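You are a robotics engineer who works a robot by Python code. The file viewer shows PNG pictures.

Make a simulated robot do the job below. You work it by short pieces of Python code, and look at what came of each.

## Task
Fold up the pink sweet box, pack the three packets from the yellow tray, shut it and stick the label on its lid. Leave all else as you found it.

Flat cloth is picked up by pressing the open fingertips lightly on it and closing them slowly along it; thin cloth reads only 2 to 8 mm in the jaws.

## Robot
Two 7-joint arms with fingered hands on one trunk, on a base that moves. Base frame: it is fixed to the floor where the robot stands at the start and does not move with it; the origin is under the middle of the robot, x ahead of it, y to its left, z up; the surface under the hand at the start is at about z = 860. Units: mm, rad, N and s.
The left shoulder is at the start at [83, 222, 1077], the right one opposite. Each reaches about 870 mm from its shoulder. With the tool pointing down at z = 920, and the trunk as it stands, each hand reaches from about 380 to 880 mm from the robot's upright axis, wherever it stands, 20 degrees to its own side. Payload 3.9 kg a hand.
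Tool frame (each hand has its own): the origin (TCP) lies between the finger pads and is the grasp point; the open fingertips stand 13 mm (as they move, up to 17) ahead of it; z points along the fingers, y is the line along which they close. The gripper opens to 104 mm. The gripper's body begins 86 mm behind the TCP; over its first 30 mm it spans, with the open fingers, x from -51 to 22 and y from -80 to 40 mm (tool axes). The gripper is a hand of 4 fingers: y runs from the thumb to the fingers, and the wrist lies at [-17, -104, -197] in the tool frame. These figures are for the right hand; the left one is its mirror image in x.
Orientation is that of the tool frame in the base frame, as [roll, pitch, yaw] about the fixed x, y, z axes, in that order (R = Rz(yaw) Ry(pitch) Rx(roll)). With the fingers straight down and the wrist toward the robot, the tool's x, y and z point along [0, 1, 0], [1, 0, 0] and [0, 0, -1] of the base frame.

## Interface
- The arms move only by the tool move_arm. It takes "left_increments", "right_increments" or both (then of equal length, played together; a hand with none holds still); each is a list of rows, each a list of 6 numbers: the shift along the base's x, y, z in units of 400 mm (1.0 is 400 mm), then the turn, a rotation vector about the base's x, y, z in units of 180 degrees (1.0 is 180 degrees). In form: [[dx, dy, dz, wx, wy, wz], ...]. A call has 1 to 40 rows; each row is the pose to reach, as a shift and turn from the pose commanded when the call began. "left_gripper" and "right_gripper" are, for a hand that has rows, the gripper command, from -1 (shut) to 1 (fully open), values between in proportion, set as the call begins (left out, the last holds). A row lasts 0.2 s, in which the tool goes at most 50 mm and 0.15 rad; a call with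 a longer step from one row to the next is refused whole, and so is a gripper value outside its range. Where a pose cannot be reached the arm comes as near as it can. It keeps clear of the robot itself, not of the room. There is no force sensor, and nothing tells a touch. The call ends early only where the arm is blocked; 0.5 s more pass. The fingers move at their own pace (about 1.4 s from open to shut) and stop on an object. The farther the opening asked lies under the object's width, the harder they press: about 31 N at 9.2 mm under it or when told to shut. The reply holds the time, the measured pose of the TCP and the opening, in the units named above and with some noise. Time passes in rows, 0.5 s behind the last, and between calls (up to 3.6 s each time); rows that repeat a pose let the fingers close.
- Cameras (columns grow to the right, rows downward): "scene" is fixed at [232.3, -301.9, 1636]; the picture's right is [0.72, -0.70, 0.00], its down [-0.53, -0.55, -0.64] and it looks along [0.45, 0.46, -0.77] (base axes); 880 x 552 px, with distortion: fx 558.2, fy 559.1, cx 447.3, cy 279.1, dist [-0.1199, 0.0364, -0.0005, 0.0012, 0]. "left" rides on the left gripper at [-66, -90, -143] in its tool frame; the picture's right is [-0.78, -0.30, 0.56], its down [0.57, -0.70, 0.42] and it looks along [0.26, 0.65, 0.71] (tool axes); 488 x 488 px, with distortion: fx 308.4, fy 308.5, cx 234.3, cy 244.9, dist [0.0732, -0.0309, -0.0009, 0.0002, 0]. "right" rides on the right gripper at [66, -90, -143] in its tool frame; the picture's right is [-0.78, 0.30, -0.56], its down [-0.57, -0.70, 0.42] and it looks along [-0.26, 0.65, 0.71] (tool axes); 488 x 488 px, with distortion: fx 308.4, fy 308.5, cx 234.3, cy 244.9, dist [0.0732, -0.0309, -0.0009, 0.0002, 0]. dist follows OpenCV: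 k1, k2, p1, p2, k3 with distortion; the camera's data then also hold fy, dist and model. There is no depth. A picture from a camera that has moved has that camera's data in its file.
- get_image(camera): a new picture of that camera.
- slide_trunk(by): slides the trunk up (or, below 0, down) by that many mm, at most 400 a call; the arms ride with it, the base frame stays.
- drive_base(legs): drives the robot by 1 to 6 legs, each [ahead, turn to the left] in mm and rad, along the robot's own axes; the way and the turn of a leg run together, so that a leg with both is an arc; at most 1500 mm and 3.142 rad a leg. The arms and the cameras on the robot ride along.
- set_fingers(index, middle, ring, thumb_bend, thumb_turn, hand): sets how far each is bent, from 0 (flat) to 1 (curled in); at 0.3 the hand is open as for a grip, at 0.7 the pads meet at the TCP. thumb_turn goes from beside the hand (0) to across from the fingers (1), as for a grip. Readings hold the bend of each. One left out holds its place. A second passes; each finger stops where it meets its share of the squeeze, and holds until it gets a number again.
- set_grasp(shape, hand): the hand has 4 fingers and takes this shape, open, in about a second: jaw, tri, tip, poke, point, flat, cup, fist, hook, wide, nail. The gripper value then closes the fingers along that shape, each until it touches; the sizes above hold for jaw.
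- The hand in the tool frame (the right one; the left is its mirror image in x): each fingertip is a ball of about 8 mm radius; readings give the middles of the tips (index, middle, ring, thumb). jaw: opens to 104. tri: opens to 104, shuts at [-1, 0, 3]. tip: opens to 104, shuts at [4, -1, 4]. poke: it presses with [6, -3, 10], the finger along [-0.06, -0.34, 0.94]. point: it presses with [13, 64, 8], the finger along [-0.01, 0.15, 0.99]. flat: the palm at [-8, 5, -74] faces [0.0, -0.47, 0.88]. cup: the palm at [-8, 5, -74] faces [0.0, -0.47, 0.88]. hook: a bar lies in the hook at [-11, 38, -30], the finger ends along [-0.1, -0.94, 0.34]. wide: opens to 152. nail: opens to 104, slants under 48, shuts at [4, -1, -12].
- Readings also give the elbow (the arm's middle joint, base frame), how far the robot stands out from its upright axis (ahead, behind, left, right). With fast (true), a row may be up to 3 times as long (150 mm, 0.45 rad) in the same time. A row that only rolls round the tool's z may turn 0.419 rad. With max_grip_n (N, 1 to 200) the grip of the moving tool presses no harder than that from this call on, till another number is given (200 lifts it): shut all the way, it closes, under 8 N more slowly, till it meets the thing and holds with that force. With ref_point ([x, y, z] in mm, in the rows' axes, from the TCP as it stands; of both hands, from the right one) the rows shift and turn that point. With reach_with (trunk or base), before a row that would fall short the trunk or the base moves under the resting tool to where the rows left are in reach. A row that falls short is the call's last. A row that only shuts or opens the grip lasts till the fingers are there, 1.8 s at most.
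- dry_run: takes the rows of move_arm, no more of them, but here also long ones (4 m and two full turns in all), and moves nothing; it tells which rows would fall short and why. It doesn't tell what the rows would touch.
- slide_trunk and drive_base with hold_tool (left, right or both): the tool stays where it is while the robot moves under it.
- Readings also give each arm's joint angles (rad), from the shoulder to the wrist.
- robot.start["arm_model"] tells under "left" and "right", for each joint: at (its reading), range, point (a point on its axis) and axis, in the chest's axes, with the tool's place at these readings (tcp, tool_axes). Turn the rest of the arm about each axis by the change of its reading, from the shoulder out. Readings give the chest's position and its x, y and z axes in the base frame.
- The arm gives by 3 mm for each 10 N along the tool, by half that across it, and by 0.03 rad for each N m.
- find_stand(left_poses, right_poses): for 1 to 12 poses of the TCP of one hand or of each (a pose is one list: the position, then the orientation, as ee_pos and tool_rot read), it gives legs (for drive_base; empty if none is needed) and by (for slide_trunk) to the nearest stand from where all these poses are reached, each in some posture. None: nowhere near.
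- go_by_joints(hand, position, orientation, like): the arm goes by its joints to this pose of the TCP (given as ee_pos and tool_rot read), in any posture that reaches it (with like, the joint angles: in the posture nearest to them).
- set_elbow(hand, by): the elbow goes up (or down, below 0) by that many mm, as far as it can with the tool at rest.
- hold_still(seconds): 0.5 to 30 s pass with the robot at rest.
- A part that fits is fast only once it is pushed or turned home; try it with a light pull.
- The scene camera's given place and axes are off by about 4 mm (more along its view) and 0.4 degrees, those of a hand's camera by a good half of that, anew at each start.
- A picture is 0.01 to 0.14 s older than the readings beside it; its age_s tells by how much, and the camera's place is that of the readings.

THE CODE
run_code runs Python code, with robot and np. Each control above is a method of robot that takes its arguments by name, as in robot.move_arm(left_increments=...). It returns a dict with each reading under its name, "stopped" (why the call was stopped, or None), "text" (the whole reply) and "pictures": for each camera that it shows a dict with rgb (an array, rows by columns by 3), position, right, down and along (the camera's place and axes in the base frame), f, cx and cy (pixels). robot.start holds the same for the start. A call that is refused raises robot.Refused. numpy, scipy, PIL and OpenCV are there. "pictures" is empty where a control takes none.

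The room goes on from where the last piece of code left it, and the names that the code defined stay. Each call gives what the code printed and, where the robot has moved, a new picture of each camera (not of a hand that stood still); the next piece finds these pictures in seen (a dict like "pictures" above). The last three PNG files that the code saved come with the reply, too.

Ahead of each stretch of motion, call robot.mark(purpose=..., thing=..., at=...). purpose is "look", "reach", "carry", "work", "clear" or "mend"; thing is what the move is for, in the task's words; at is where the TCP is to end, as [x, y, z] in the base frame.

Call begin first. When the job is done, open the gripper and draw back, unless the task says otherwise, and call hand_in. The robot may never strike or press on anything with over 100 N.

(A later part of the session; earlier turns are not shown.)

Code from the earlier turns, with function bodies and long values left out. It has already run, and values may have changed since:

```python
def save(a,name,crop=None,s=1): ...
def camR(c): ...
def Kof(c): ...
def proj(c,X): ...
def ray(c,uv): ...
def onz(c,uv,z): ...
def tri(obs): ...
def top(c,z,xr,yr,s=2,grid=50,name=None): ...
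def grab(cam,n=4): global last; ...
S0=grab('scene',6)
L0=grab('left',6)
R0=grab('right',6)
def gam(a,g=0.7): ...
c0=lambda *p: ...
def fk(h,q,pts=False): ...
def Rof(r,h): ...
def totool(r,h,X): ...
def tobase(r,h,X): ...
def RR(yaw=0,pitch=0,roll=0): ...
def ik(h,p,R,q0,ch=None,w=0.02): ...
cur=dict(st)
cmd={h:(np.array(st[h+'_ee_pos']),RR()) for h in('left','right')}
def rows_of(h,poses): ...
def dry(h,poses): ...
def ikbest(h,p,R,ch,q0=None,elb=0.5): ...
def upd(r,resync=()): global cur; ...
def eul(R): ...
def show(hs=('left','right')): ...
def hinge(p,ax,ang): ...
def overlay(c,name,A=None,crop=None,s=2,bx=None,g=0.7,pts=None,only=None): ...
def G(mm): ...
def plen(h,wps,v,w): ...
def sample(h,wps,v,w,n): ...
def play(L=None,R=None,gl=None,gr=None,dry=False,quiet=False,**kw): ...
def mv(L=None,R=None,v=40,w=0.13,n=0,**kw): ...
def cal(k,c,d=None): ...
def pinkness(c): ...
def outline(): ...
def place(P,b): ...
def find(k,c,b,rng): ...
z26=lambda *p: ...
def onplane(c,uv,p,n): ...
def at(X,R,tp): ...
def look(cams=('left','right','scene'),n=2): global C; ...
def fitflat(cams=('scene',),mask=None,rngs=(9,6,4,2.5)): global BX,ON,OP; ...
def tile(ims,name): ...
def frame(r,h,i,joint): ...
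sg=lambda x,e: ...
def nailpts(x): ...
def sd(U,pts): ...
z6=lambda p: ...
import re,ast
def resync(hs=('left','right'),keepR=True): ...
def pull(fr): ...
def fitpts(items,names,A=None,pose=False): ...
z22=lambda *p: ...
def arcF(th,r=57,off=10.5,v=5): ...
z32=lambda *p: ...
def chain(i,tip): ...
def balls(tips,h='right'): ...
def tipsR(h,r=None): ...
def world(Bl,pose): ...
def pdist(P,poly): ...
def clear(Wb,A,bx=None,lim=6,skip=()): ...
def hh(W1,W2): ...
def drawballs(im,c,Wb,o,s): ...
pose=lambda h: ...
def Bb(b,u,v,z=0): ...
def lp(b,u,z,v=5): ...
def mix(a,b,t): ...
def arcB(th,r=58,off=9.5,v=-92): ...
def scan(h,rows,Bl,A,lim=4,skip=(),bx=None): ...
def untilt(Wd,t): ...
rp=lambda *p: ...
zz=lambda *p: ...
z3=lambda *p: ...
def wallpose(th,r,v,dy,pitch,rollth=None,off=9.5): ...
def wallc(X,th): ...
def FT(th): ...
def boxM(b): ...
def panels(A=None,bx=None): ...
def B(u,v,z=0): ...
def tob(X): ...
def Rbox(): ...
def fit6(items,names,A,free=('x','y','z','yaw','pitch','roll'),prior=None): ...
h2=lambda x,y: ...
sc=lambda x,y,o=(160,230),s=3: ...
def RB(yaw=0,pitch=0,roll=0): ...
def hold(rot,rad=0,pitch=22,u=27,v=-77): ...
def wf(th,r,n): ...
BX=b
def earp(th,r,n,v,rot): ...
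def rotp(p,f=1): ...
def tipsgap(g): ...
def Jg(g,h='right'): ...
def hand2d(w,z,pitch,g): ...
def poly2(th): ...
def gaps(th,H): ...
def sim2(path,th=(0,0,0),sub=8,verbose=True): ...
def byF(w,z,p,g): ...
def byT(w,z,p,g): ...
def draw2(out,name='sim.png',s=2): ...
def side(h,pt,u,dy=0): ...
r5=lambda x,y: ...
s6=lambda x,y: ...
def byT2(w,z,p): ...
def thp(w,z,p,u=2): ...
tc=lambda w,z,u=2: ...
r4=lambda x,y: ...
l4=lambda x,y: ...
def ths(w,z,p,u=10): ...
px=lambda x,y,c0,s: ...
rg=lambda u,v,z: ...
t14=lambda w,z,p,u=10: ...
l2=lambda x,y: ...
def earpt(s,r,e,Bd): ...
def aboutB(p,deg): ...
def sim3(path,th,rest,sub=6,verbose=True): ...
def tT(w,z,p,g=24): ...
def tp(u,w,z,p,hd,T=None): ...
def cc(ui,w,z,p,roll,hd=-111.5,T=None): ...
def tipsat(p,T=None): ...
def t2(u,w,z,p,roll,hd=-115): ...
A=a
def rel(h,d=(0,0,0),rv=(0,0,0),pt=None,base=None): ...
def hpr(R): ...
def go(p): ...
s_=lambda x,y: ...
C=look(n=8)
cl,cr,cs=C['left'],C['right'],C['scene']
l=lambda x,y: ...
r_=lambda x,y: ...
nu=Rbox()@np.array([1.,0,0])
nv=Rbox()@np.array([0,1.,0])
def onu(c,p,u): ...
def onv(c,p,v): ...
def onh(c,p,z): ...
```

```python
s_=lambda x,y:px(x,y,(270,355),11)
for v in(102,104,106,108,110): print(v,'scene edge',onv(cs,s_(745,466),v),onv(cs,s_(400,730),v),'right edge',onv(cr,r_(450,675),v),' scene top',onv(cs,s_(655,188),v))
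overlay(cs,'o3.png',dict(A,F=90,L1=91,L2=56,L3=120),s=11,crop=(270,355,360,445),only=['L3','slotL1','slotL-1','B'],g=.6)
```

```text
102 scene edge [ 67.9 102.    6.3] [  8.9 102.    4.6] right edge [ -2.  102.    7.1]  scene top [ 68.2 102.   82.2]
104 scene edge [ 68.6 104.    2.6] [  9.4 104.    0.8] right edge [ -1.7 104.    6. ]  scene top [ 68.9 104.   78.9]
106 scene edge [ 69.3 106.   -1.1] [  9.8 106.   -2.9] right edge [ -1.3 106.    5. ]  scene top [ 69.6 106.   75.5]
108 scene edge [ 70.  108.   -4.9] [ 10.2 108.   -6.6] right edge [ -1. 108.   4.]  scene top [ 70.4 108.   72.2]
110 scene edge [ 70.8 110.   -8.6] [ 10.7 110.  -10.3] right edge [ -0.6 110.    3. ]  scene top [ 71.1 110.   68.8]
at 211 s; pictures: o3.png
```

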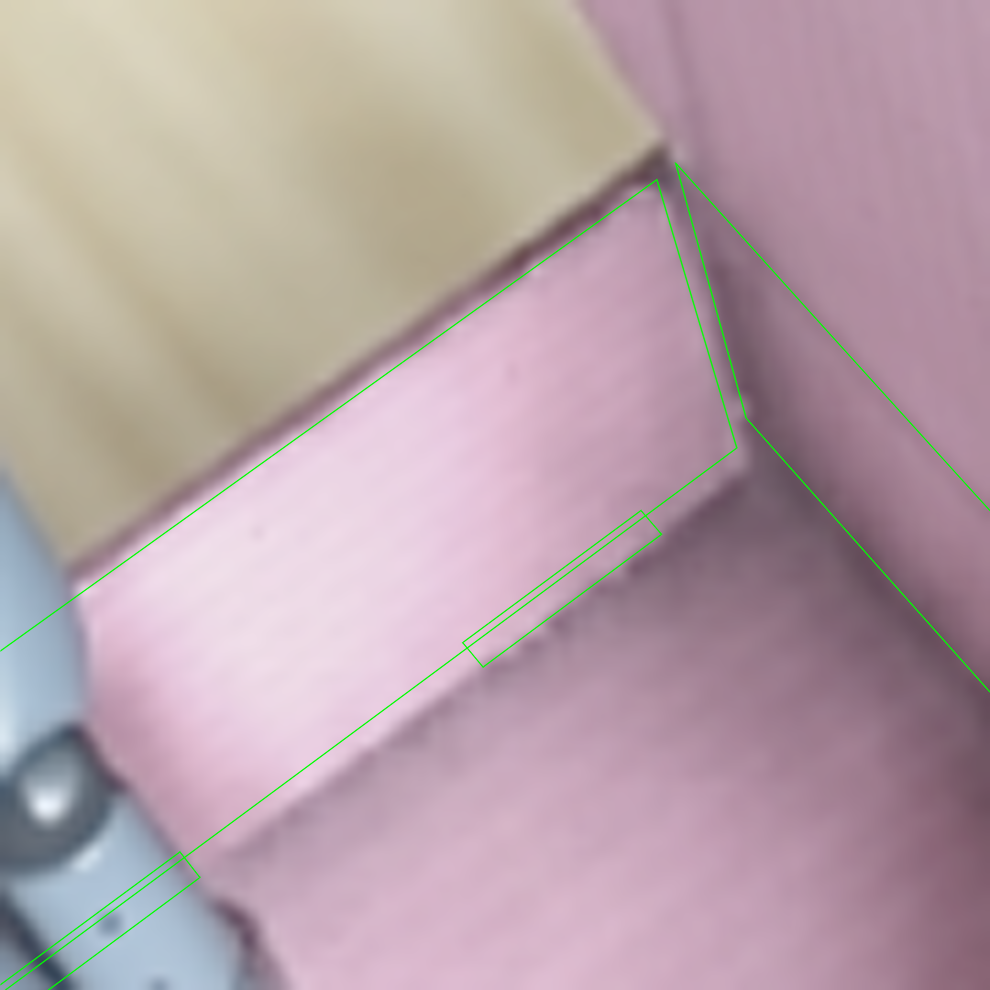

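```python
look(n=3)
A.update(F=90,B=88.5,L1=91,L2=56,L3=117)
show()
tile([overlay(C['left'],None,None,s=2),overlay(C['right'],None,None,s=2)],'a.png')
overlay(C['scene'],'b.png',None,s=2)
```

```text
t 210.9 stopped None chest [-179.1, 0.2, 1221.8]
left [267.3, 102.0, 901.9] err [-0.1 -3.8 -1.5] [0.006 0.007 0.004] gap 70.8 fingers q [0.55, 1.02, -0.72, 2.12, 1.57, -1.22, -0.98]
    tips [[-12.0, 55.3, 3.9], [10.9, -5.8, -7.5], [31.5, 17.0, -0.7], [1.3, -29.9, 2.7]] bend [0.33, 0.77, 0.64, 0.55, 1.0]
    base [[239.1, 53.2, 895.5], [278.5, 104.2, 910.7], [291.6, 76.0, 905.8], [278.2, 129.9, 900.0]]
right [339.0, -107.5, 875.7] err [-1.   1.2  9.6] [ 0.014 -0.006 -0.005] gap 0.1 jaw q [0.73, 0.93, -0.88, 1.55, -1.56, 1.11, 1.96]
    tips [[7.4, 3.8, 3.6], [-10.4, 3.9, 3.2], [-28.5, 1.4, -1.4], [-0.1, -10.3, 2.7]] bend [0.71, 0.71, 0.72, 0.69, 1.0]
    base [[331.9, -105.0, 870.7], [349.3, -102.9, 873.4], [366.8, -102.8, 880.6], [340.4, -118.0, 874.3]]
at 211 s; pictures: a.png, b.png
```

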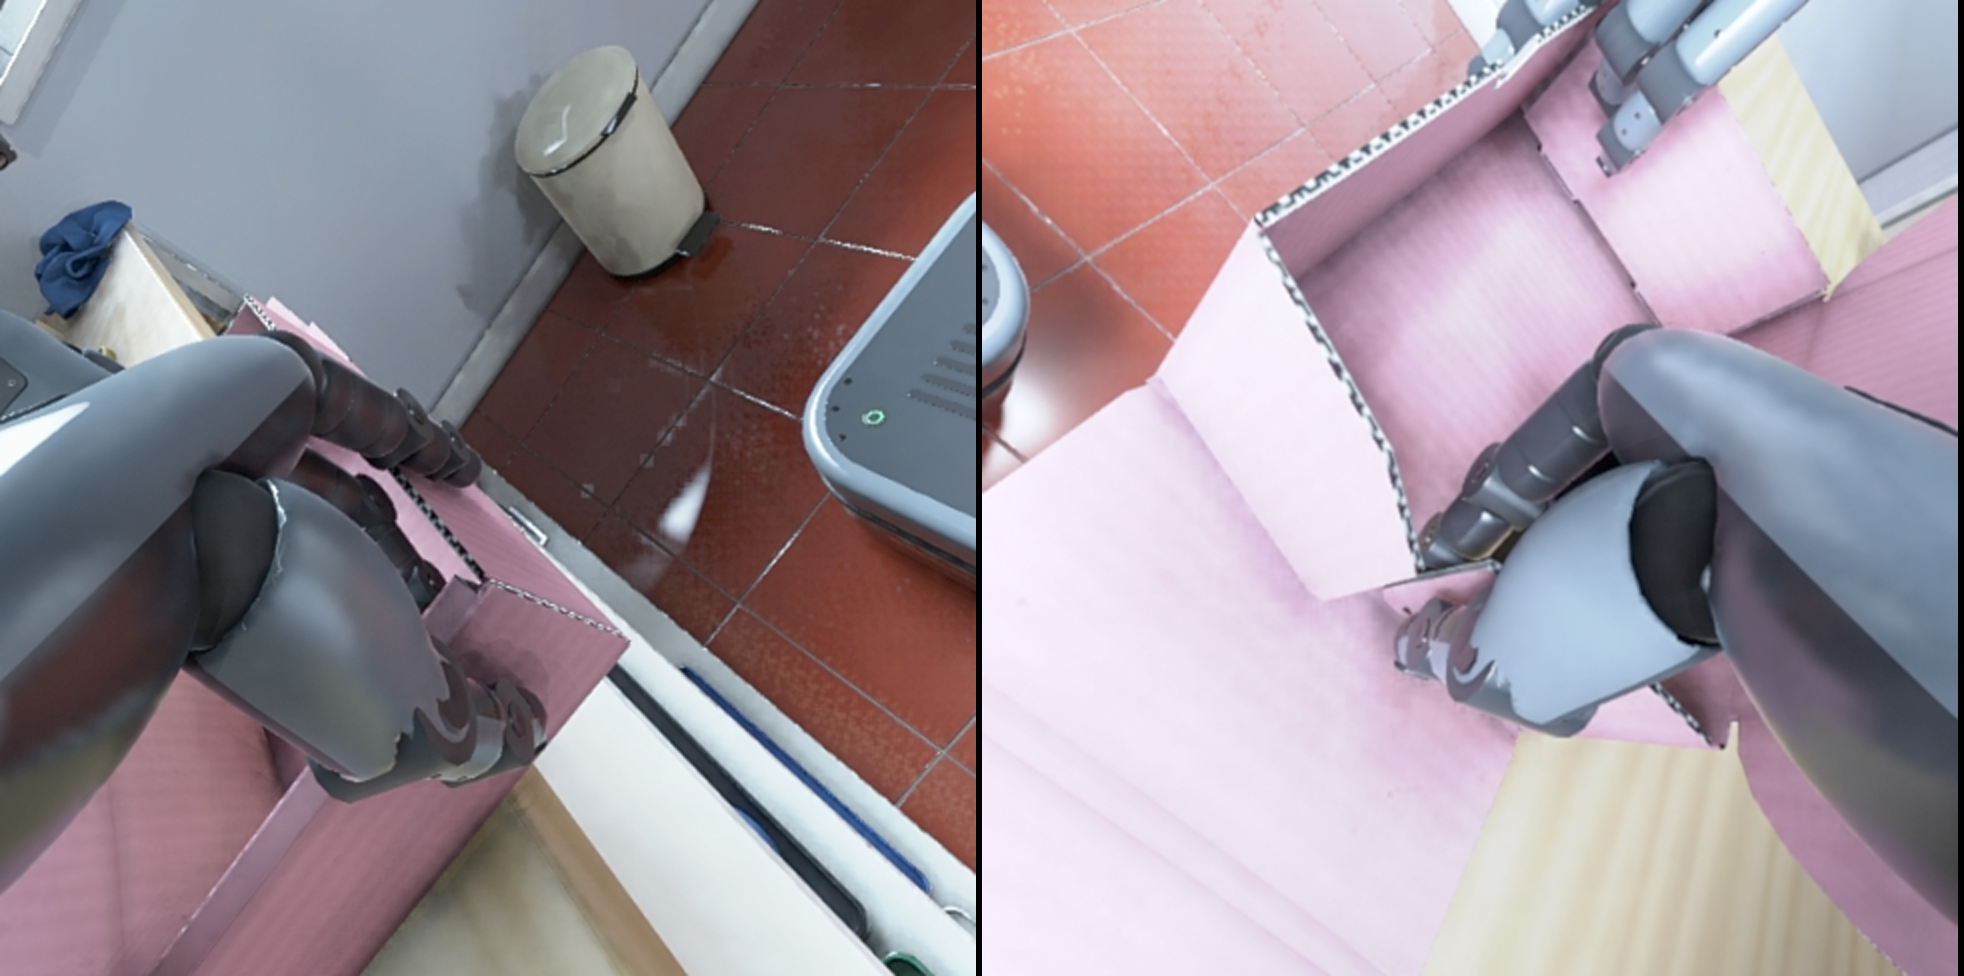

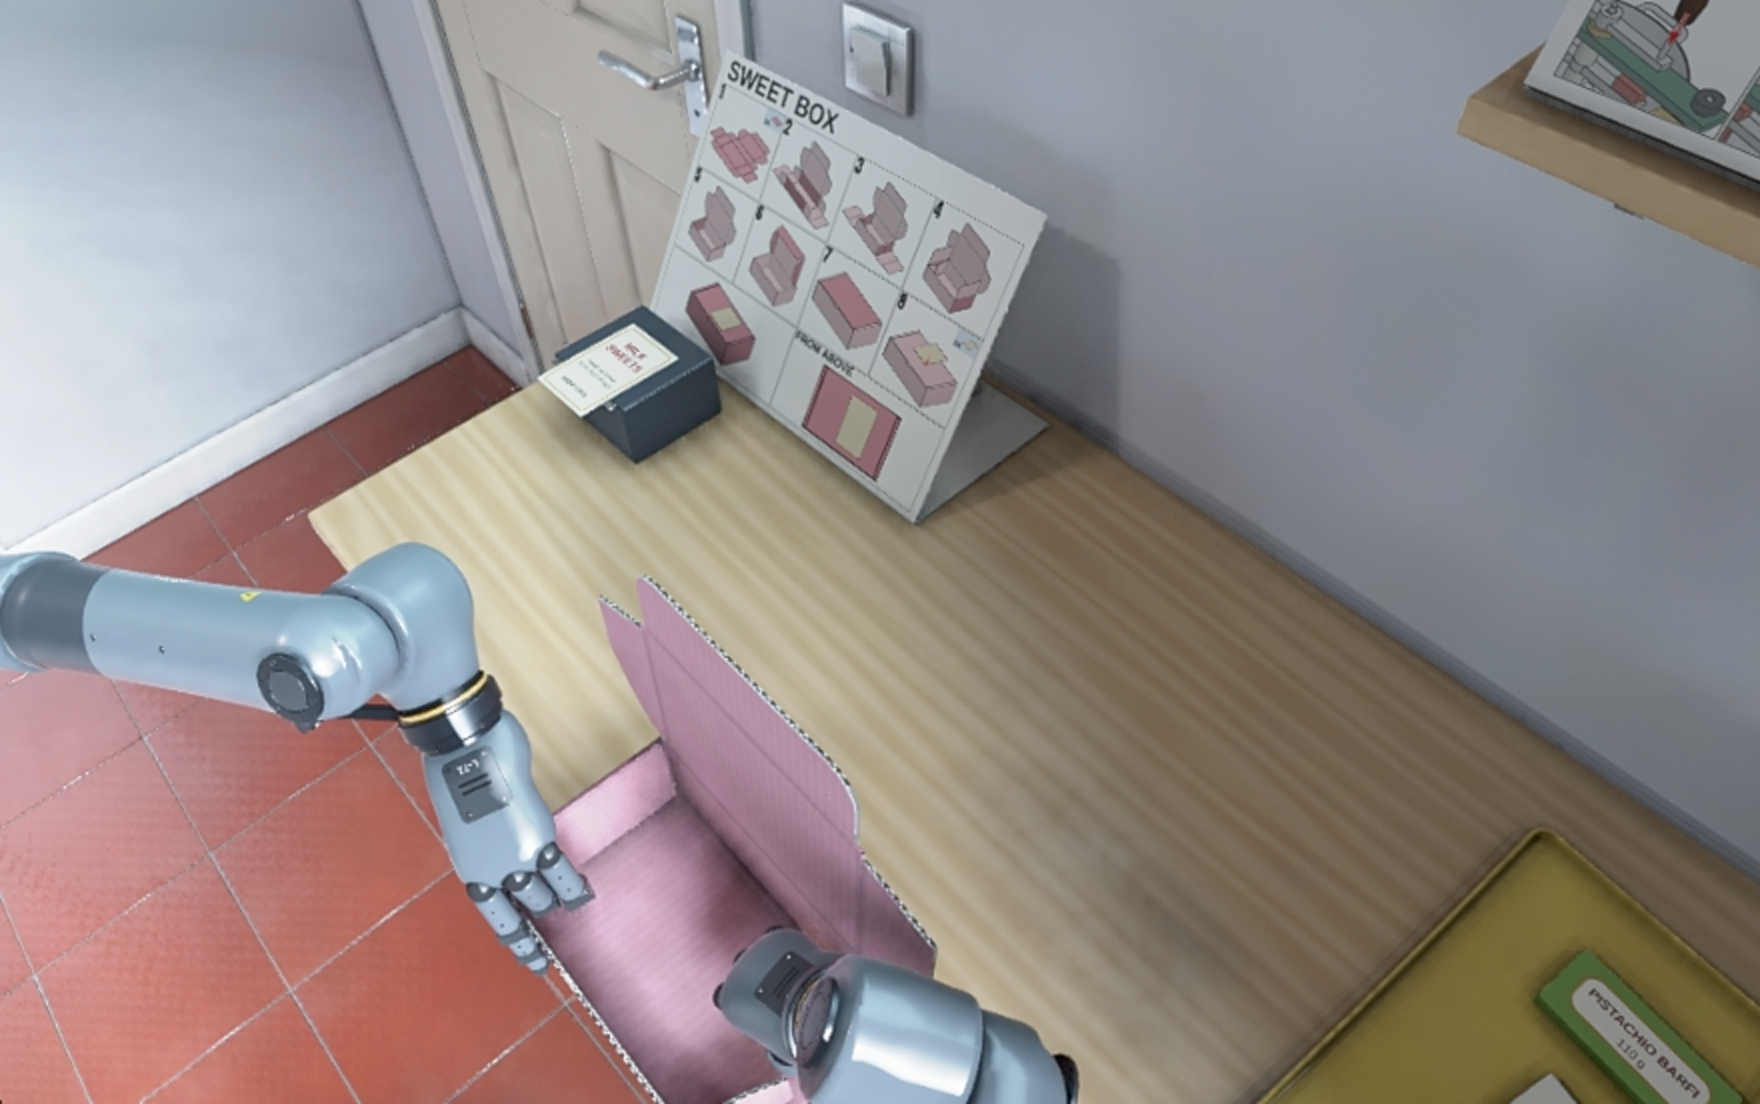

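```python
a1=overlay(C['right'],None,None,crop=(240,0,450,180),s=5,g=1.6)
a2=overlay(C['scene'],None,None,crop=(260,350,360,460),s=8,g=1.0)
tile([a1,a2],'a.png')
a1=overlay(C['right'],None,A,crop=(240,0,450,180),s=5,g=1.6,only=['L1','L2','L3','slotL1','slotL-1','F','B','base'])
a2=overlay(C['scene'],None,A,crop=(260,350,360,460),s=8,g=1.0,only=['L1','L2','L3','slotL1','slotL-1','F','B','base'])
tile([a1,a2],'b.png')
```

```text
at 211 s; pictures: a.png, b.png
```

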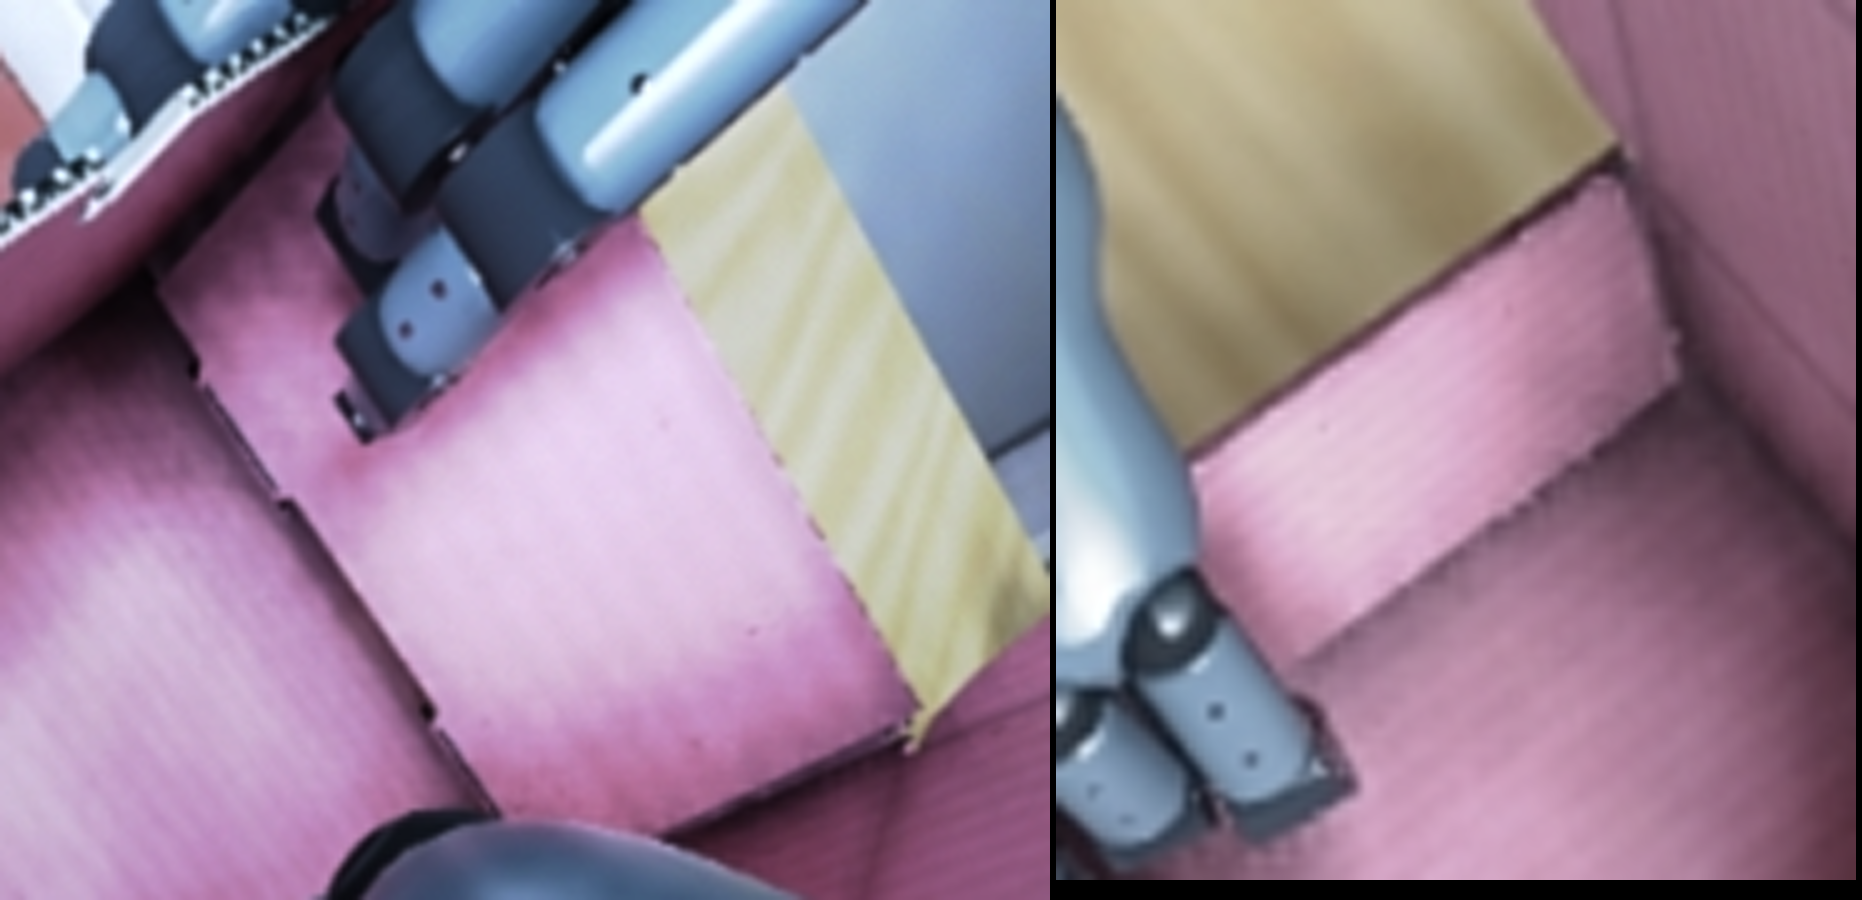

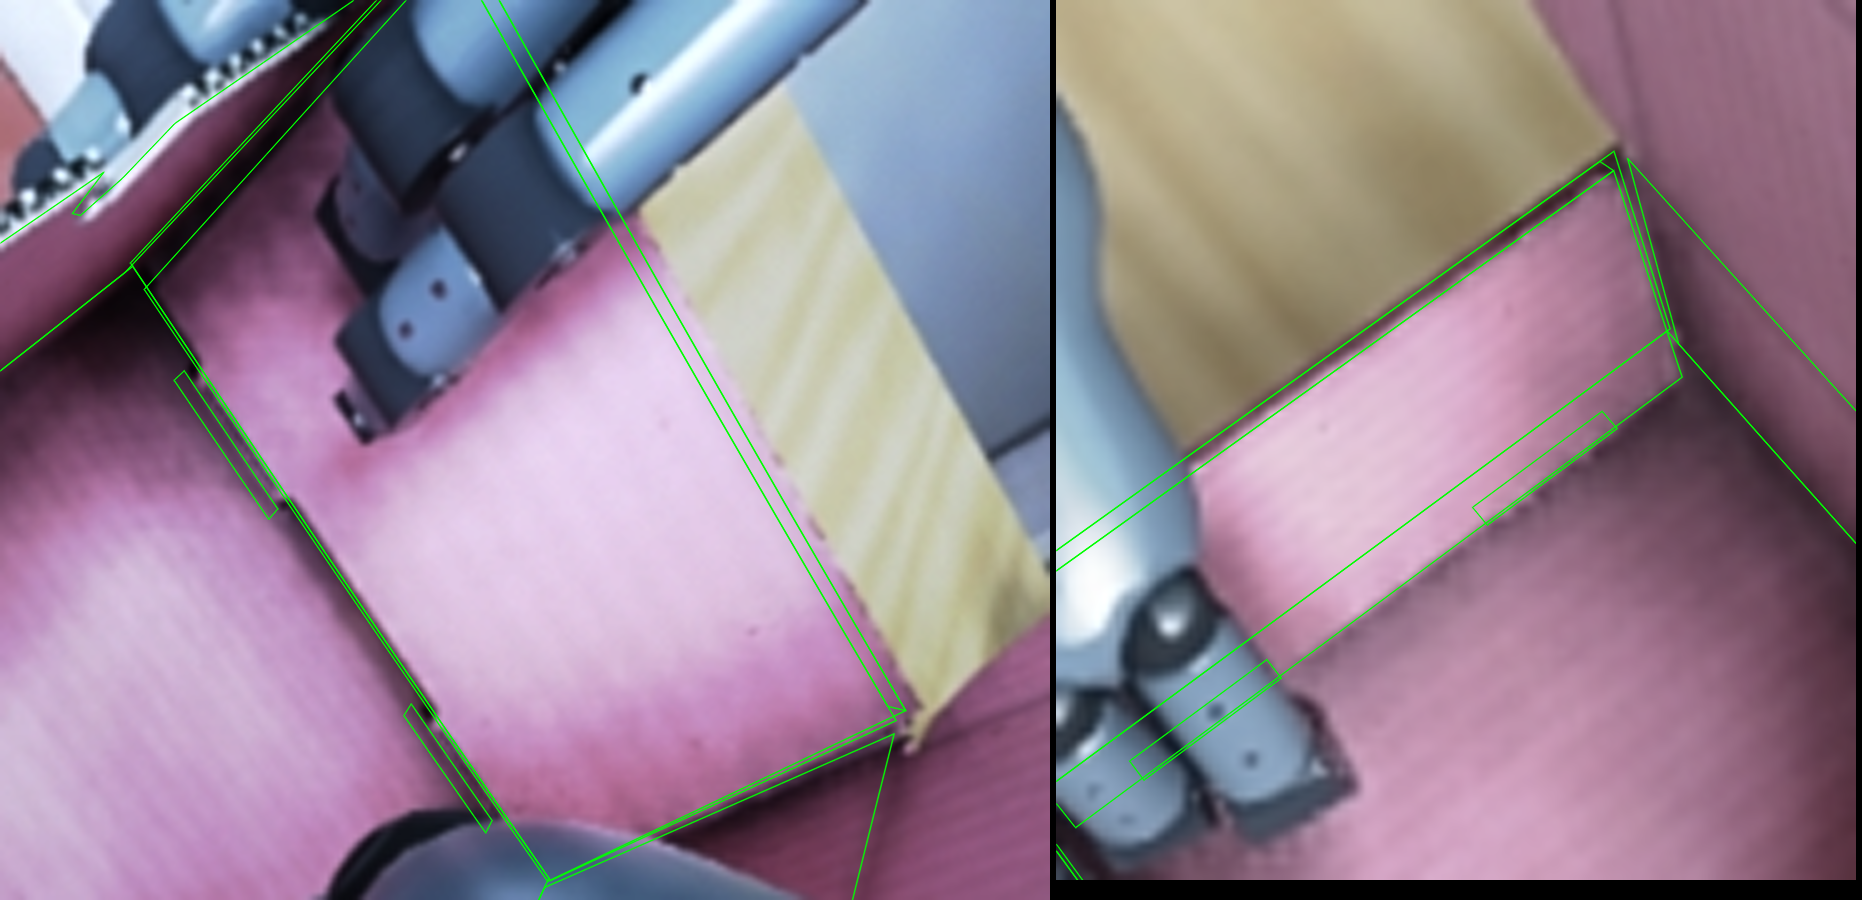

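```python
print(cmd['left'][0],cmd['right'][0])
old=dict(cmd)
resync()
show()
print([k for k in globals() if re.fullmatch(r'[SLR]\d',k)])
tile([overlay(L0,None,None,s=2),overlay(R0,None,None,s=2)],'a.png')
overlay(S0,'b.png',None,crop=(250,250,650,552),s=4)
```

```text
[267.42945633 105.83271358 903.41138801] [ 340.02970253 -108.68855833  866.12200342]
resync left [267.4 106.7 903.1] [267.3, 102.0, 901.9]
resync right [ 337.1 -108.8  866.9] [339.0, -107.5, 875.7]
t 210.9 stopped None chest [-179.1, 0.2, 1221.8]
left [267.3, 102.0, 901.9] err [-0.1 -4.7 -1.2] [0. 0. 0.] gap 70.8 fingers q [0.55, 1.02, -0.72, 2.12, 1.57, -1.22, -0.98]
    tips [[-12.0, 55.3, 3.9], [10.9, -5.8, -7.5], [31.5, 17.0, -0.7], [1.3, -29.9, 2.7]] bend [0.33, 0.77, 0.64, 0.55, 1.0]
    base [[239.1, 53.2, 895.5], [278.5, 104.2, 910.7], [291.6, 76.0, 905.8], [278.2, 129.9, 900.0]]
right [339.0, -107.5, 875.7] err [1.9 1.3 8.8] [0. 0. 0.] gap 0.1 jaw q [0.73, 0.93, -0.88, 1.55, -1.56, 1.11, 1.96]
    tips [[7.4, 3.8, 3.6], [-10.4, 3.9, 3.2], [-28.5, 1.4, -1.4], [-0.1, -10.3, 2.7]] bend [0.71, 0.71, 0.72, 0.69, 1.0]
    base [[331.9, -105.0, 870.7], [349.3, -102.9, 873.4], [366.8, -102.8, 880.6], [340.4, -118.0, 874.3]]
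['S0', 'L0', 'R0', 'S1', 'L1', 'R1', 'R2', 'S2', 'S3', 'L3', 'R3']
at 211 s; pictures: scene, a.png, b.png
```

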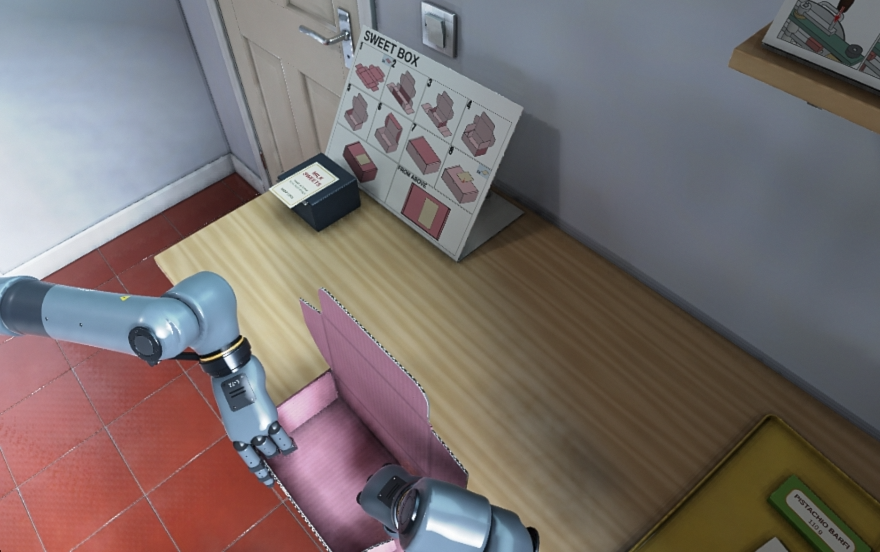

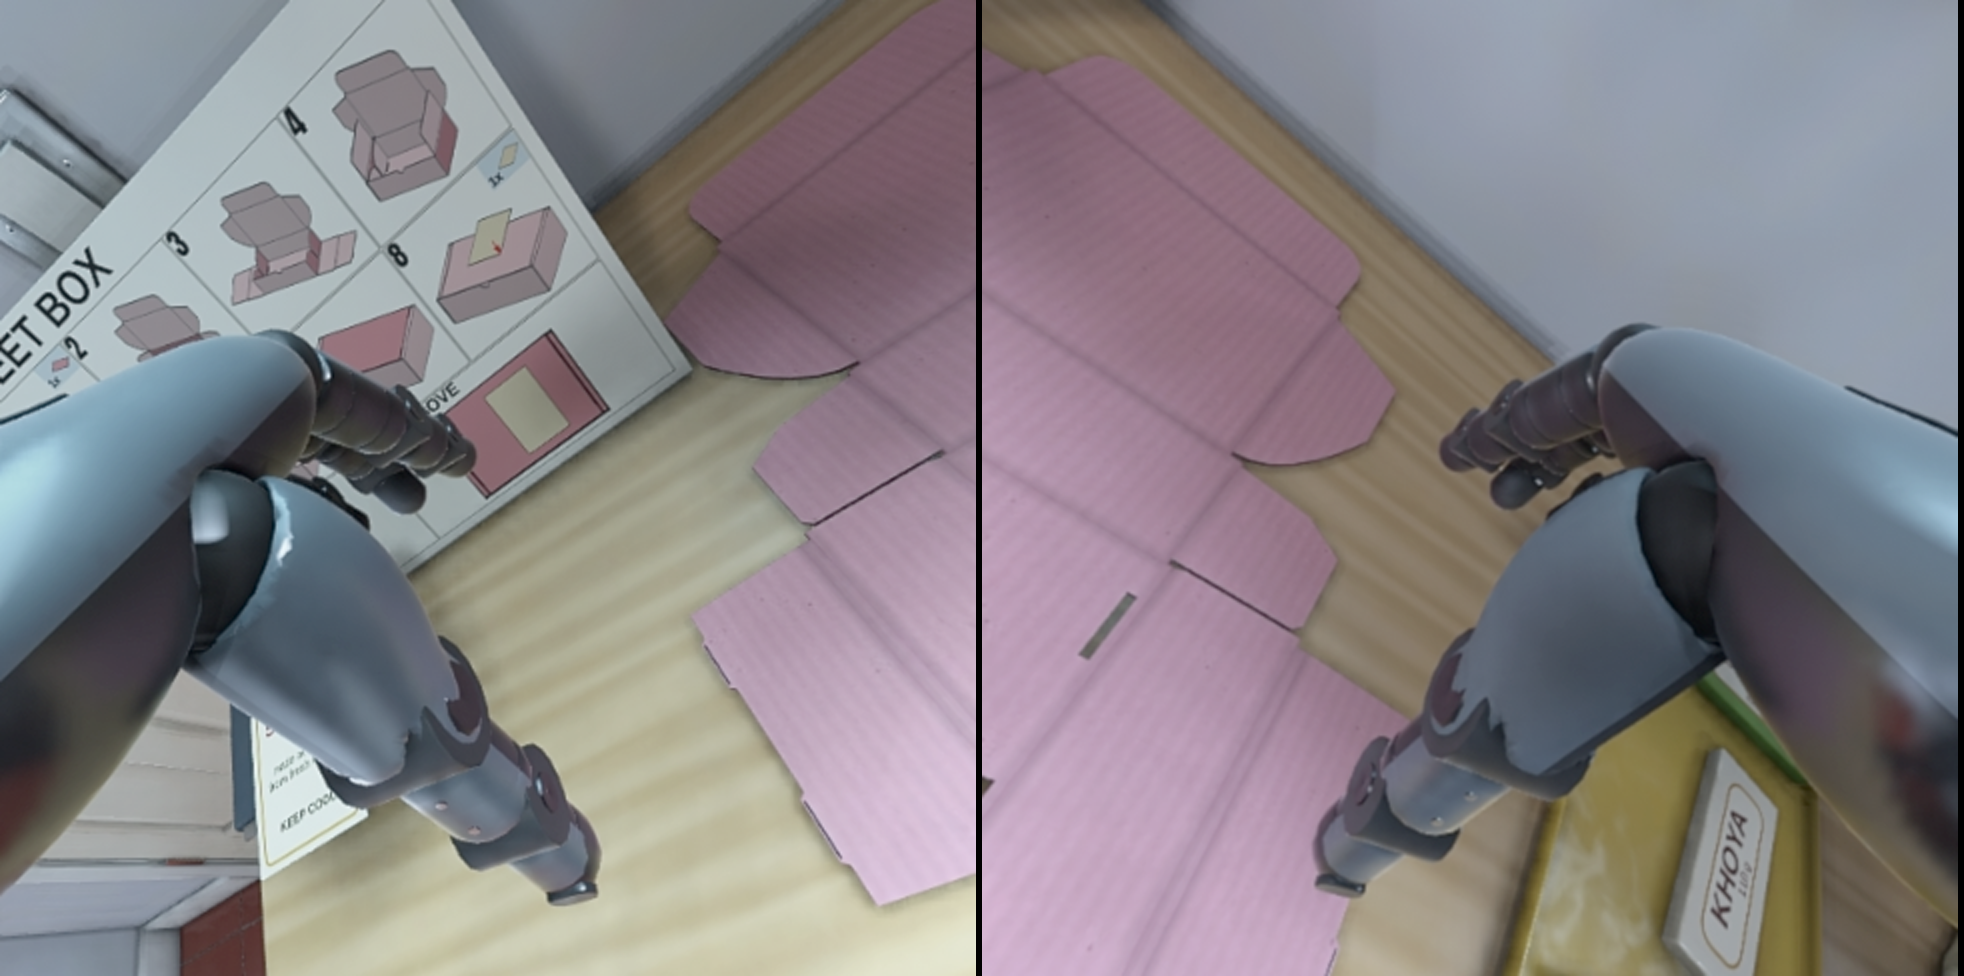

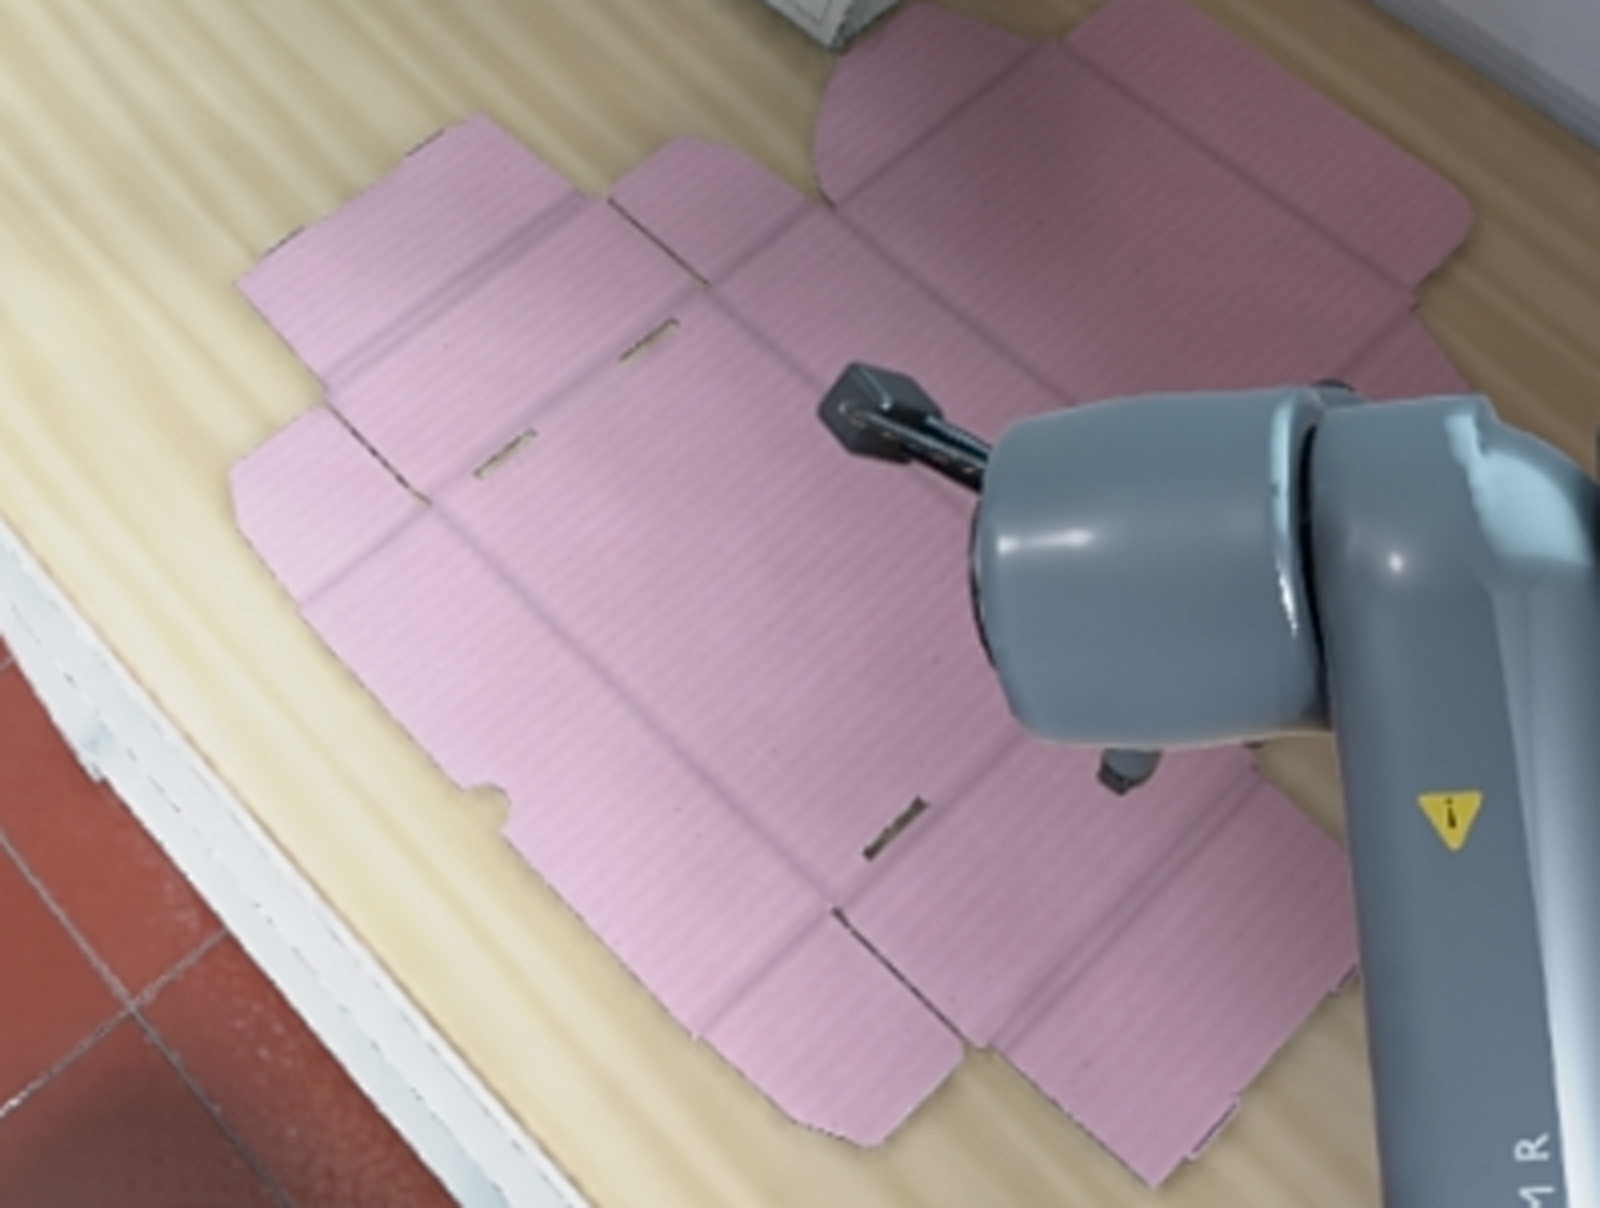

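```python
cmd['left']=(old['left'][0]+np.array([0,0.5,0]),old['left'][1]); cmd['right']=(cmd['right'][0],old['right'][1])
robot.mark(purpose='work',thing='pink sweet box: left inner wall tabs into slots',at=[267,105,902])
r=robot.set_fingers(middle=0.745,thumb_bend=0.56,hand='left');upd(r);show()
look(n=3)
def zo(name='a.png',ov=False):
    o=['L1','L2','L3','slotL1','slotL-1','F','B','base']
    a1=overlay(C['right'],None,A if ov else None,crop=(240,0,450,180),s=5,g=1.6,only=o)
    a2=overlay(C['scene'],None,A if ov else None,crop=(260,350,360,460),s=8,g=1.0,only=o)
    tile([a1,a2],name)
zo()
overlay(C['left'],'b.png',None,crop=(40,200,340,488),s=4)
```

```text
t 212.3 stopped None chest [-180.5, -0.5, 1221.7]
left [268.9, 103.4, 903.3] err [ 1.5 -2.9 -0.1] [0.003 0.008 0.005] gap 83.0 fingers q [0.55, 1.01, -0.72, 2.12, 1.57, -1.22, -0.98]
    tips [[-12.9, 62.1, 2.2], [10.9, -3.0, -2.0], [31.1, 16.1, -1.0], [1.0, -35.5, 4.7]] bend [0.28, 0.74, 0.65, 0.37, 1.0]
    base [[237.6, 48.4, 898.6], [279.9, 102.9, 906.6], [293.1, 78.4, 907.5], [281.5, 136.7, 899.4]]
right [339.2, -107.3, 875.6] err [2.1 1.5 8.7] [ 0.009 -0.007 -0.002] gap 0.1 jaw q [0.73, 0.93, -0.88, 1.55, -1.56, 1.12, 1.96]
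    tips [[7.3, 2.6, 3.0], [-10.4, 3.9, 3.2], [-28.5, 1.4, -1.4], [-0.1, -10.3, 2.7]] bend [0.71, 0.71, 0.72, 0.69, 1.0]
    base [[332.2, -105.9, 871.4], [349.5, -102.6, 873.3], [366.9, -102.5, 880.5], [340.7, -117.8, 874.3]]
at 213 s; pictures: scene, left, a.png, b.png
```

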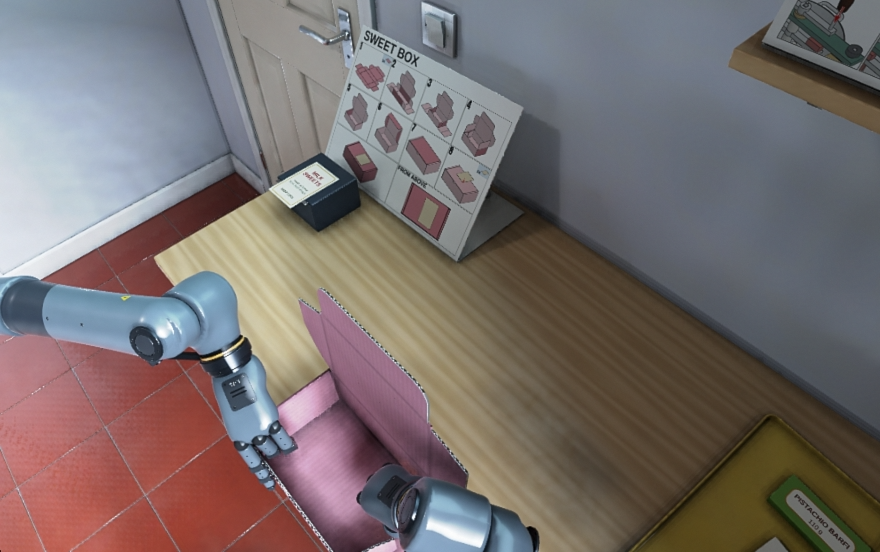

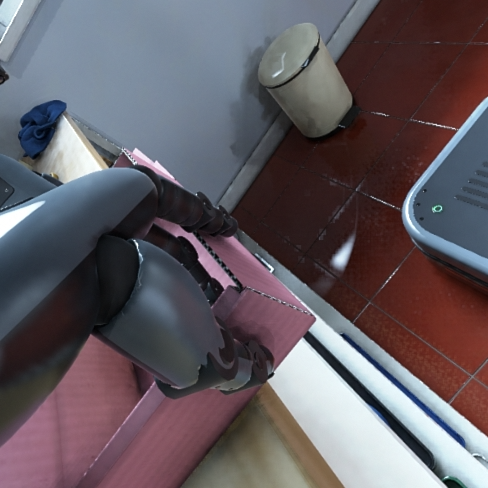

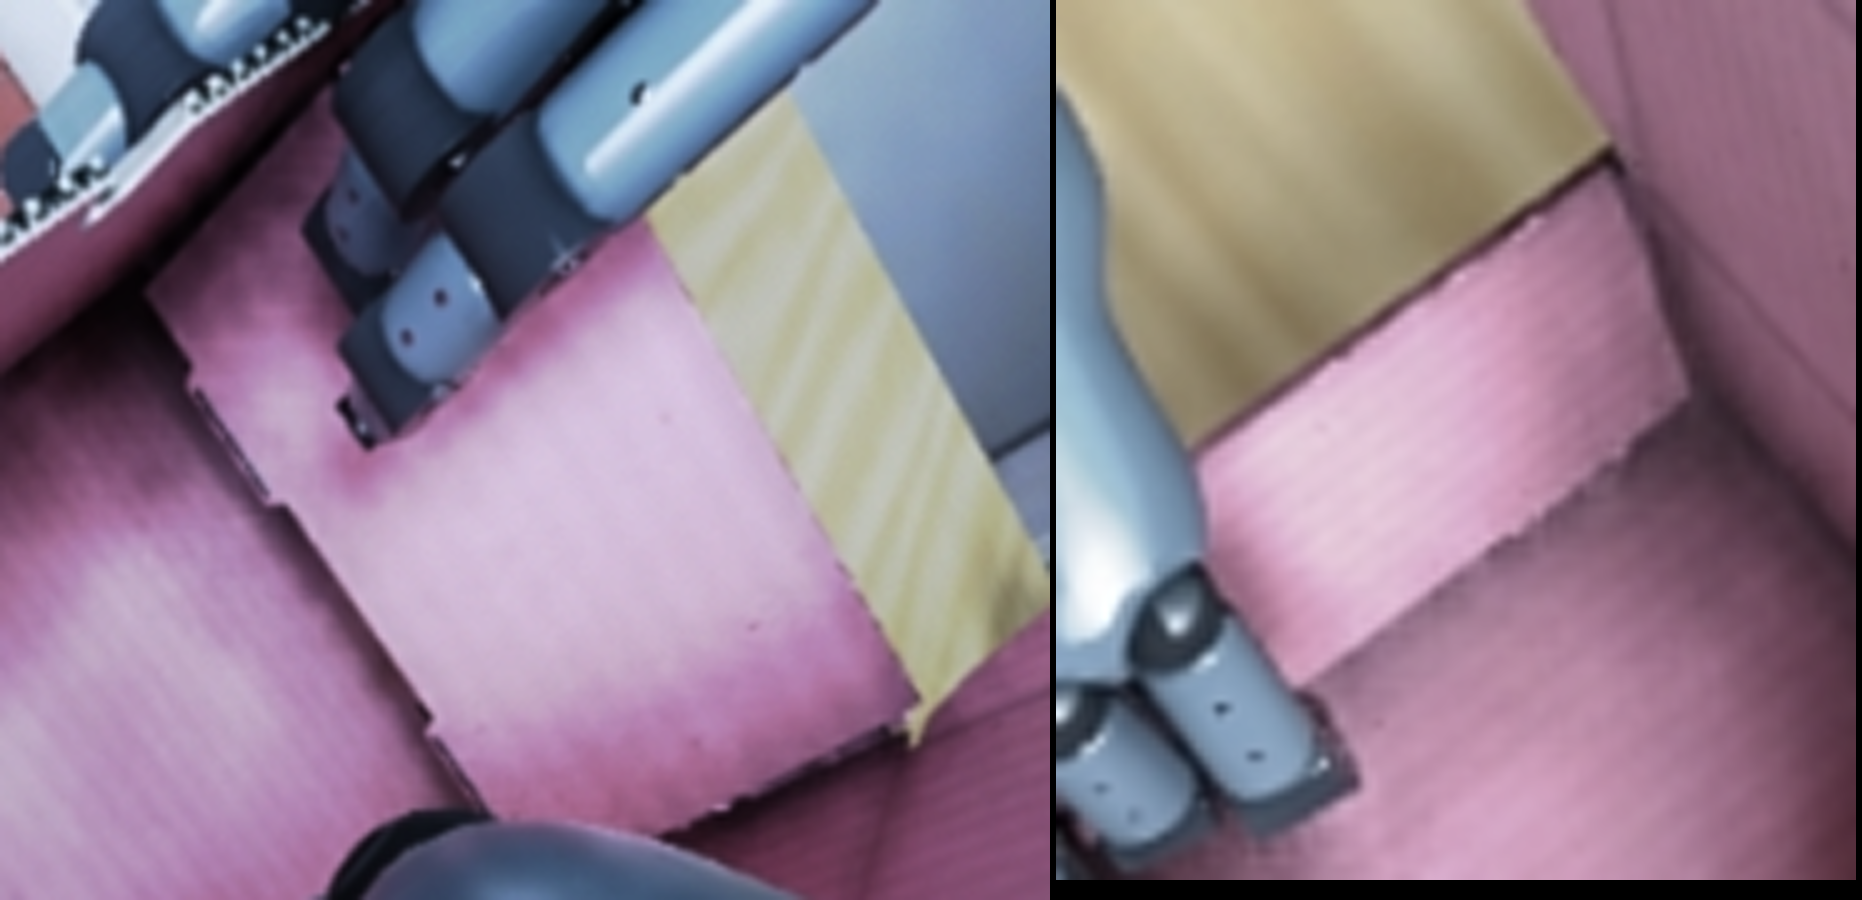

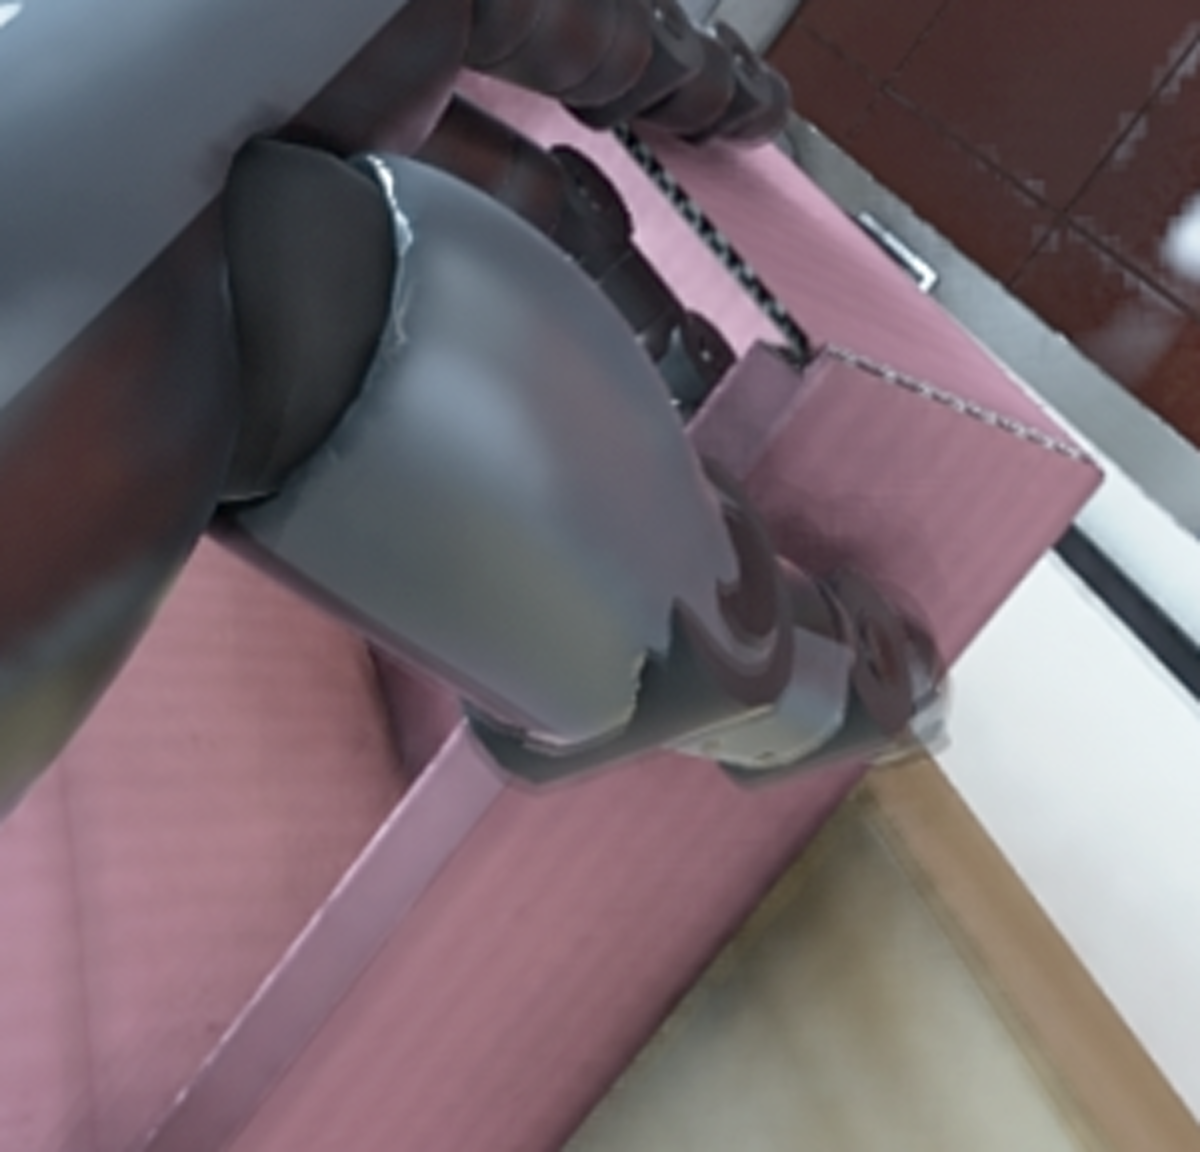

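```python
r=robot.hold_still(seconds=0.5);upd(r);show(['left'])
look(n=3)
zo()
overlay(C['left'],'b.png',A,crop=(40,200,340,488),s=4,only=['L1','L2','L3','F','base'])
```

```text
t 213.1 stopped None chest [-179.6, 0.9, 1221.4]
left [269.0, 105.0, 902.5] err [ 1.6 -1.3 -0.9] [0.004 0.007 0.008] gap 72.2 fingers q [0.55, 1.02, -0.72, 2.12, 1.57, -1.22, -0.98]
    tips [[-12.0, 60.4, 1.9], [12.0, 0.2, 1.3], [31.1, 16.1, -1.0], [0.7, -25.3, 2.1]] bend [0.29, 0.73, 0.65, 0.55, 1.0]
    base [[239.2, 51.3, 898.1], [280.4, 101.1, 902.6], [293.3, 80.1, 906.7], [277.7, 128.8, 901.0]]
at 213 s; pictures: scene, left, a.png, b.png
```

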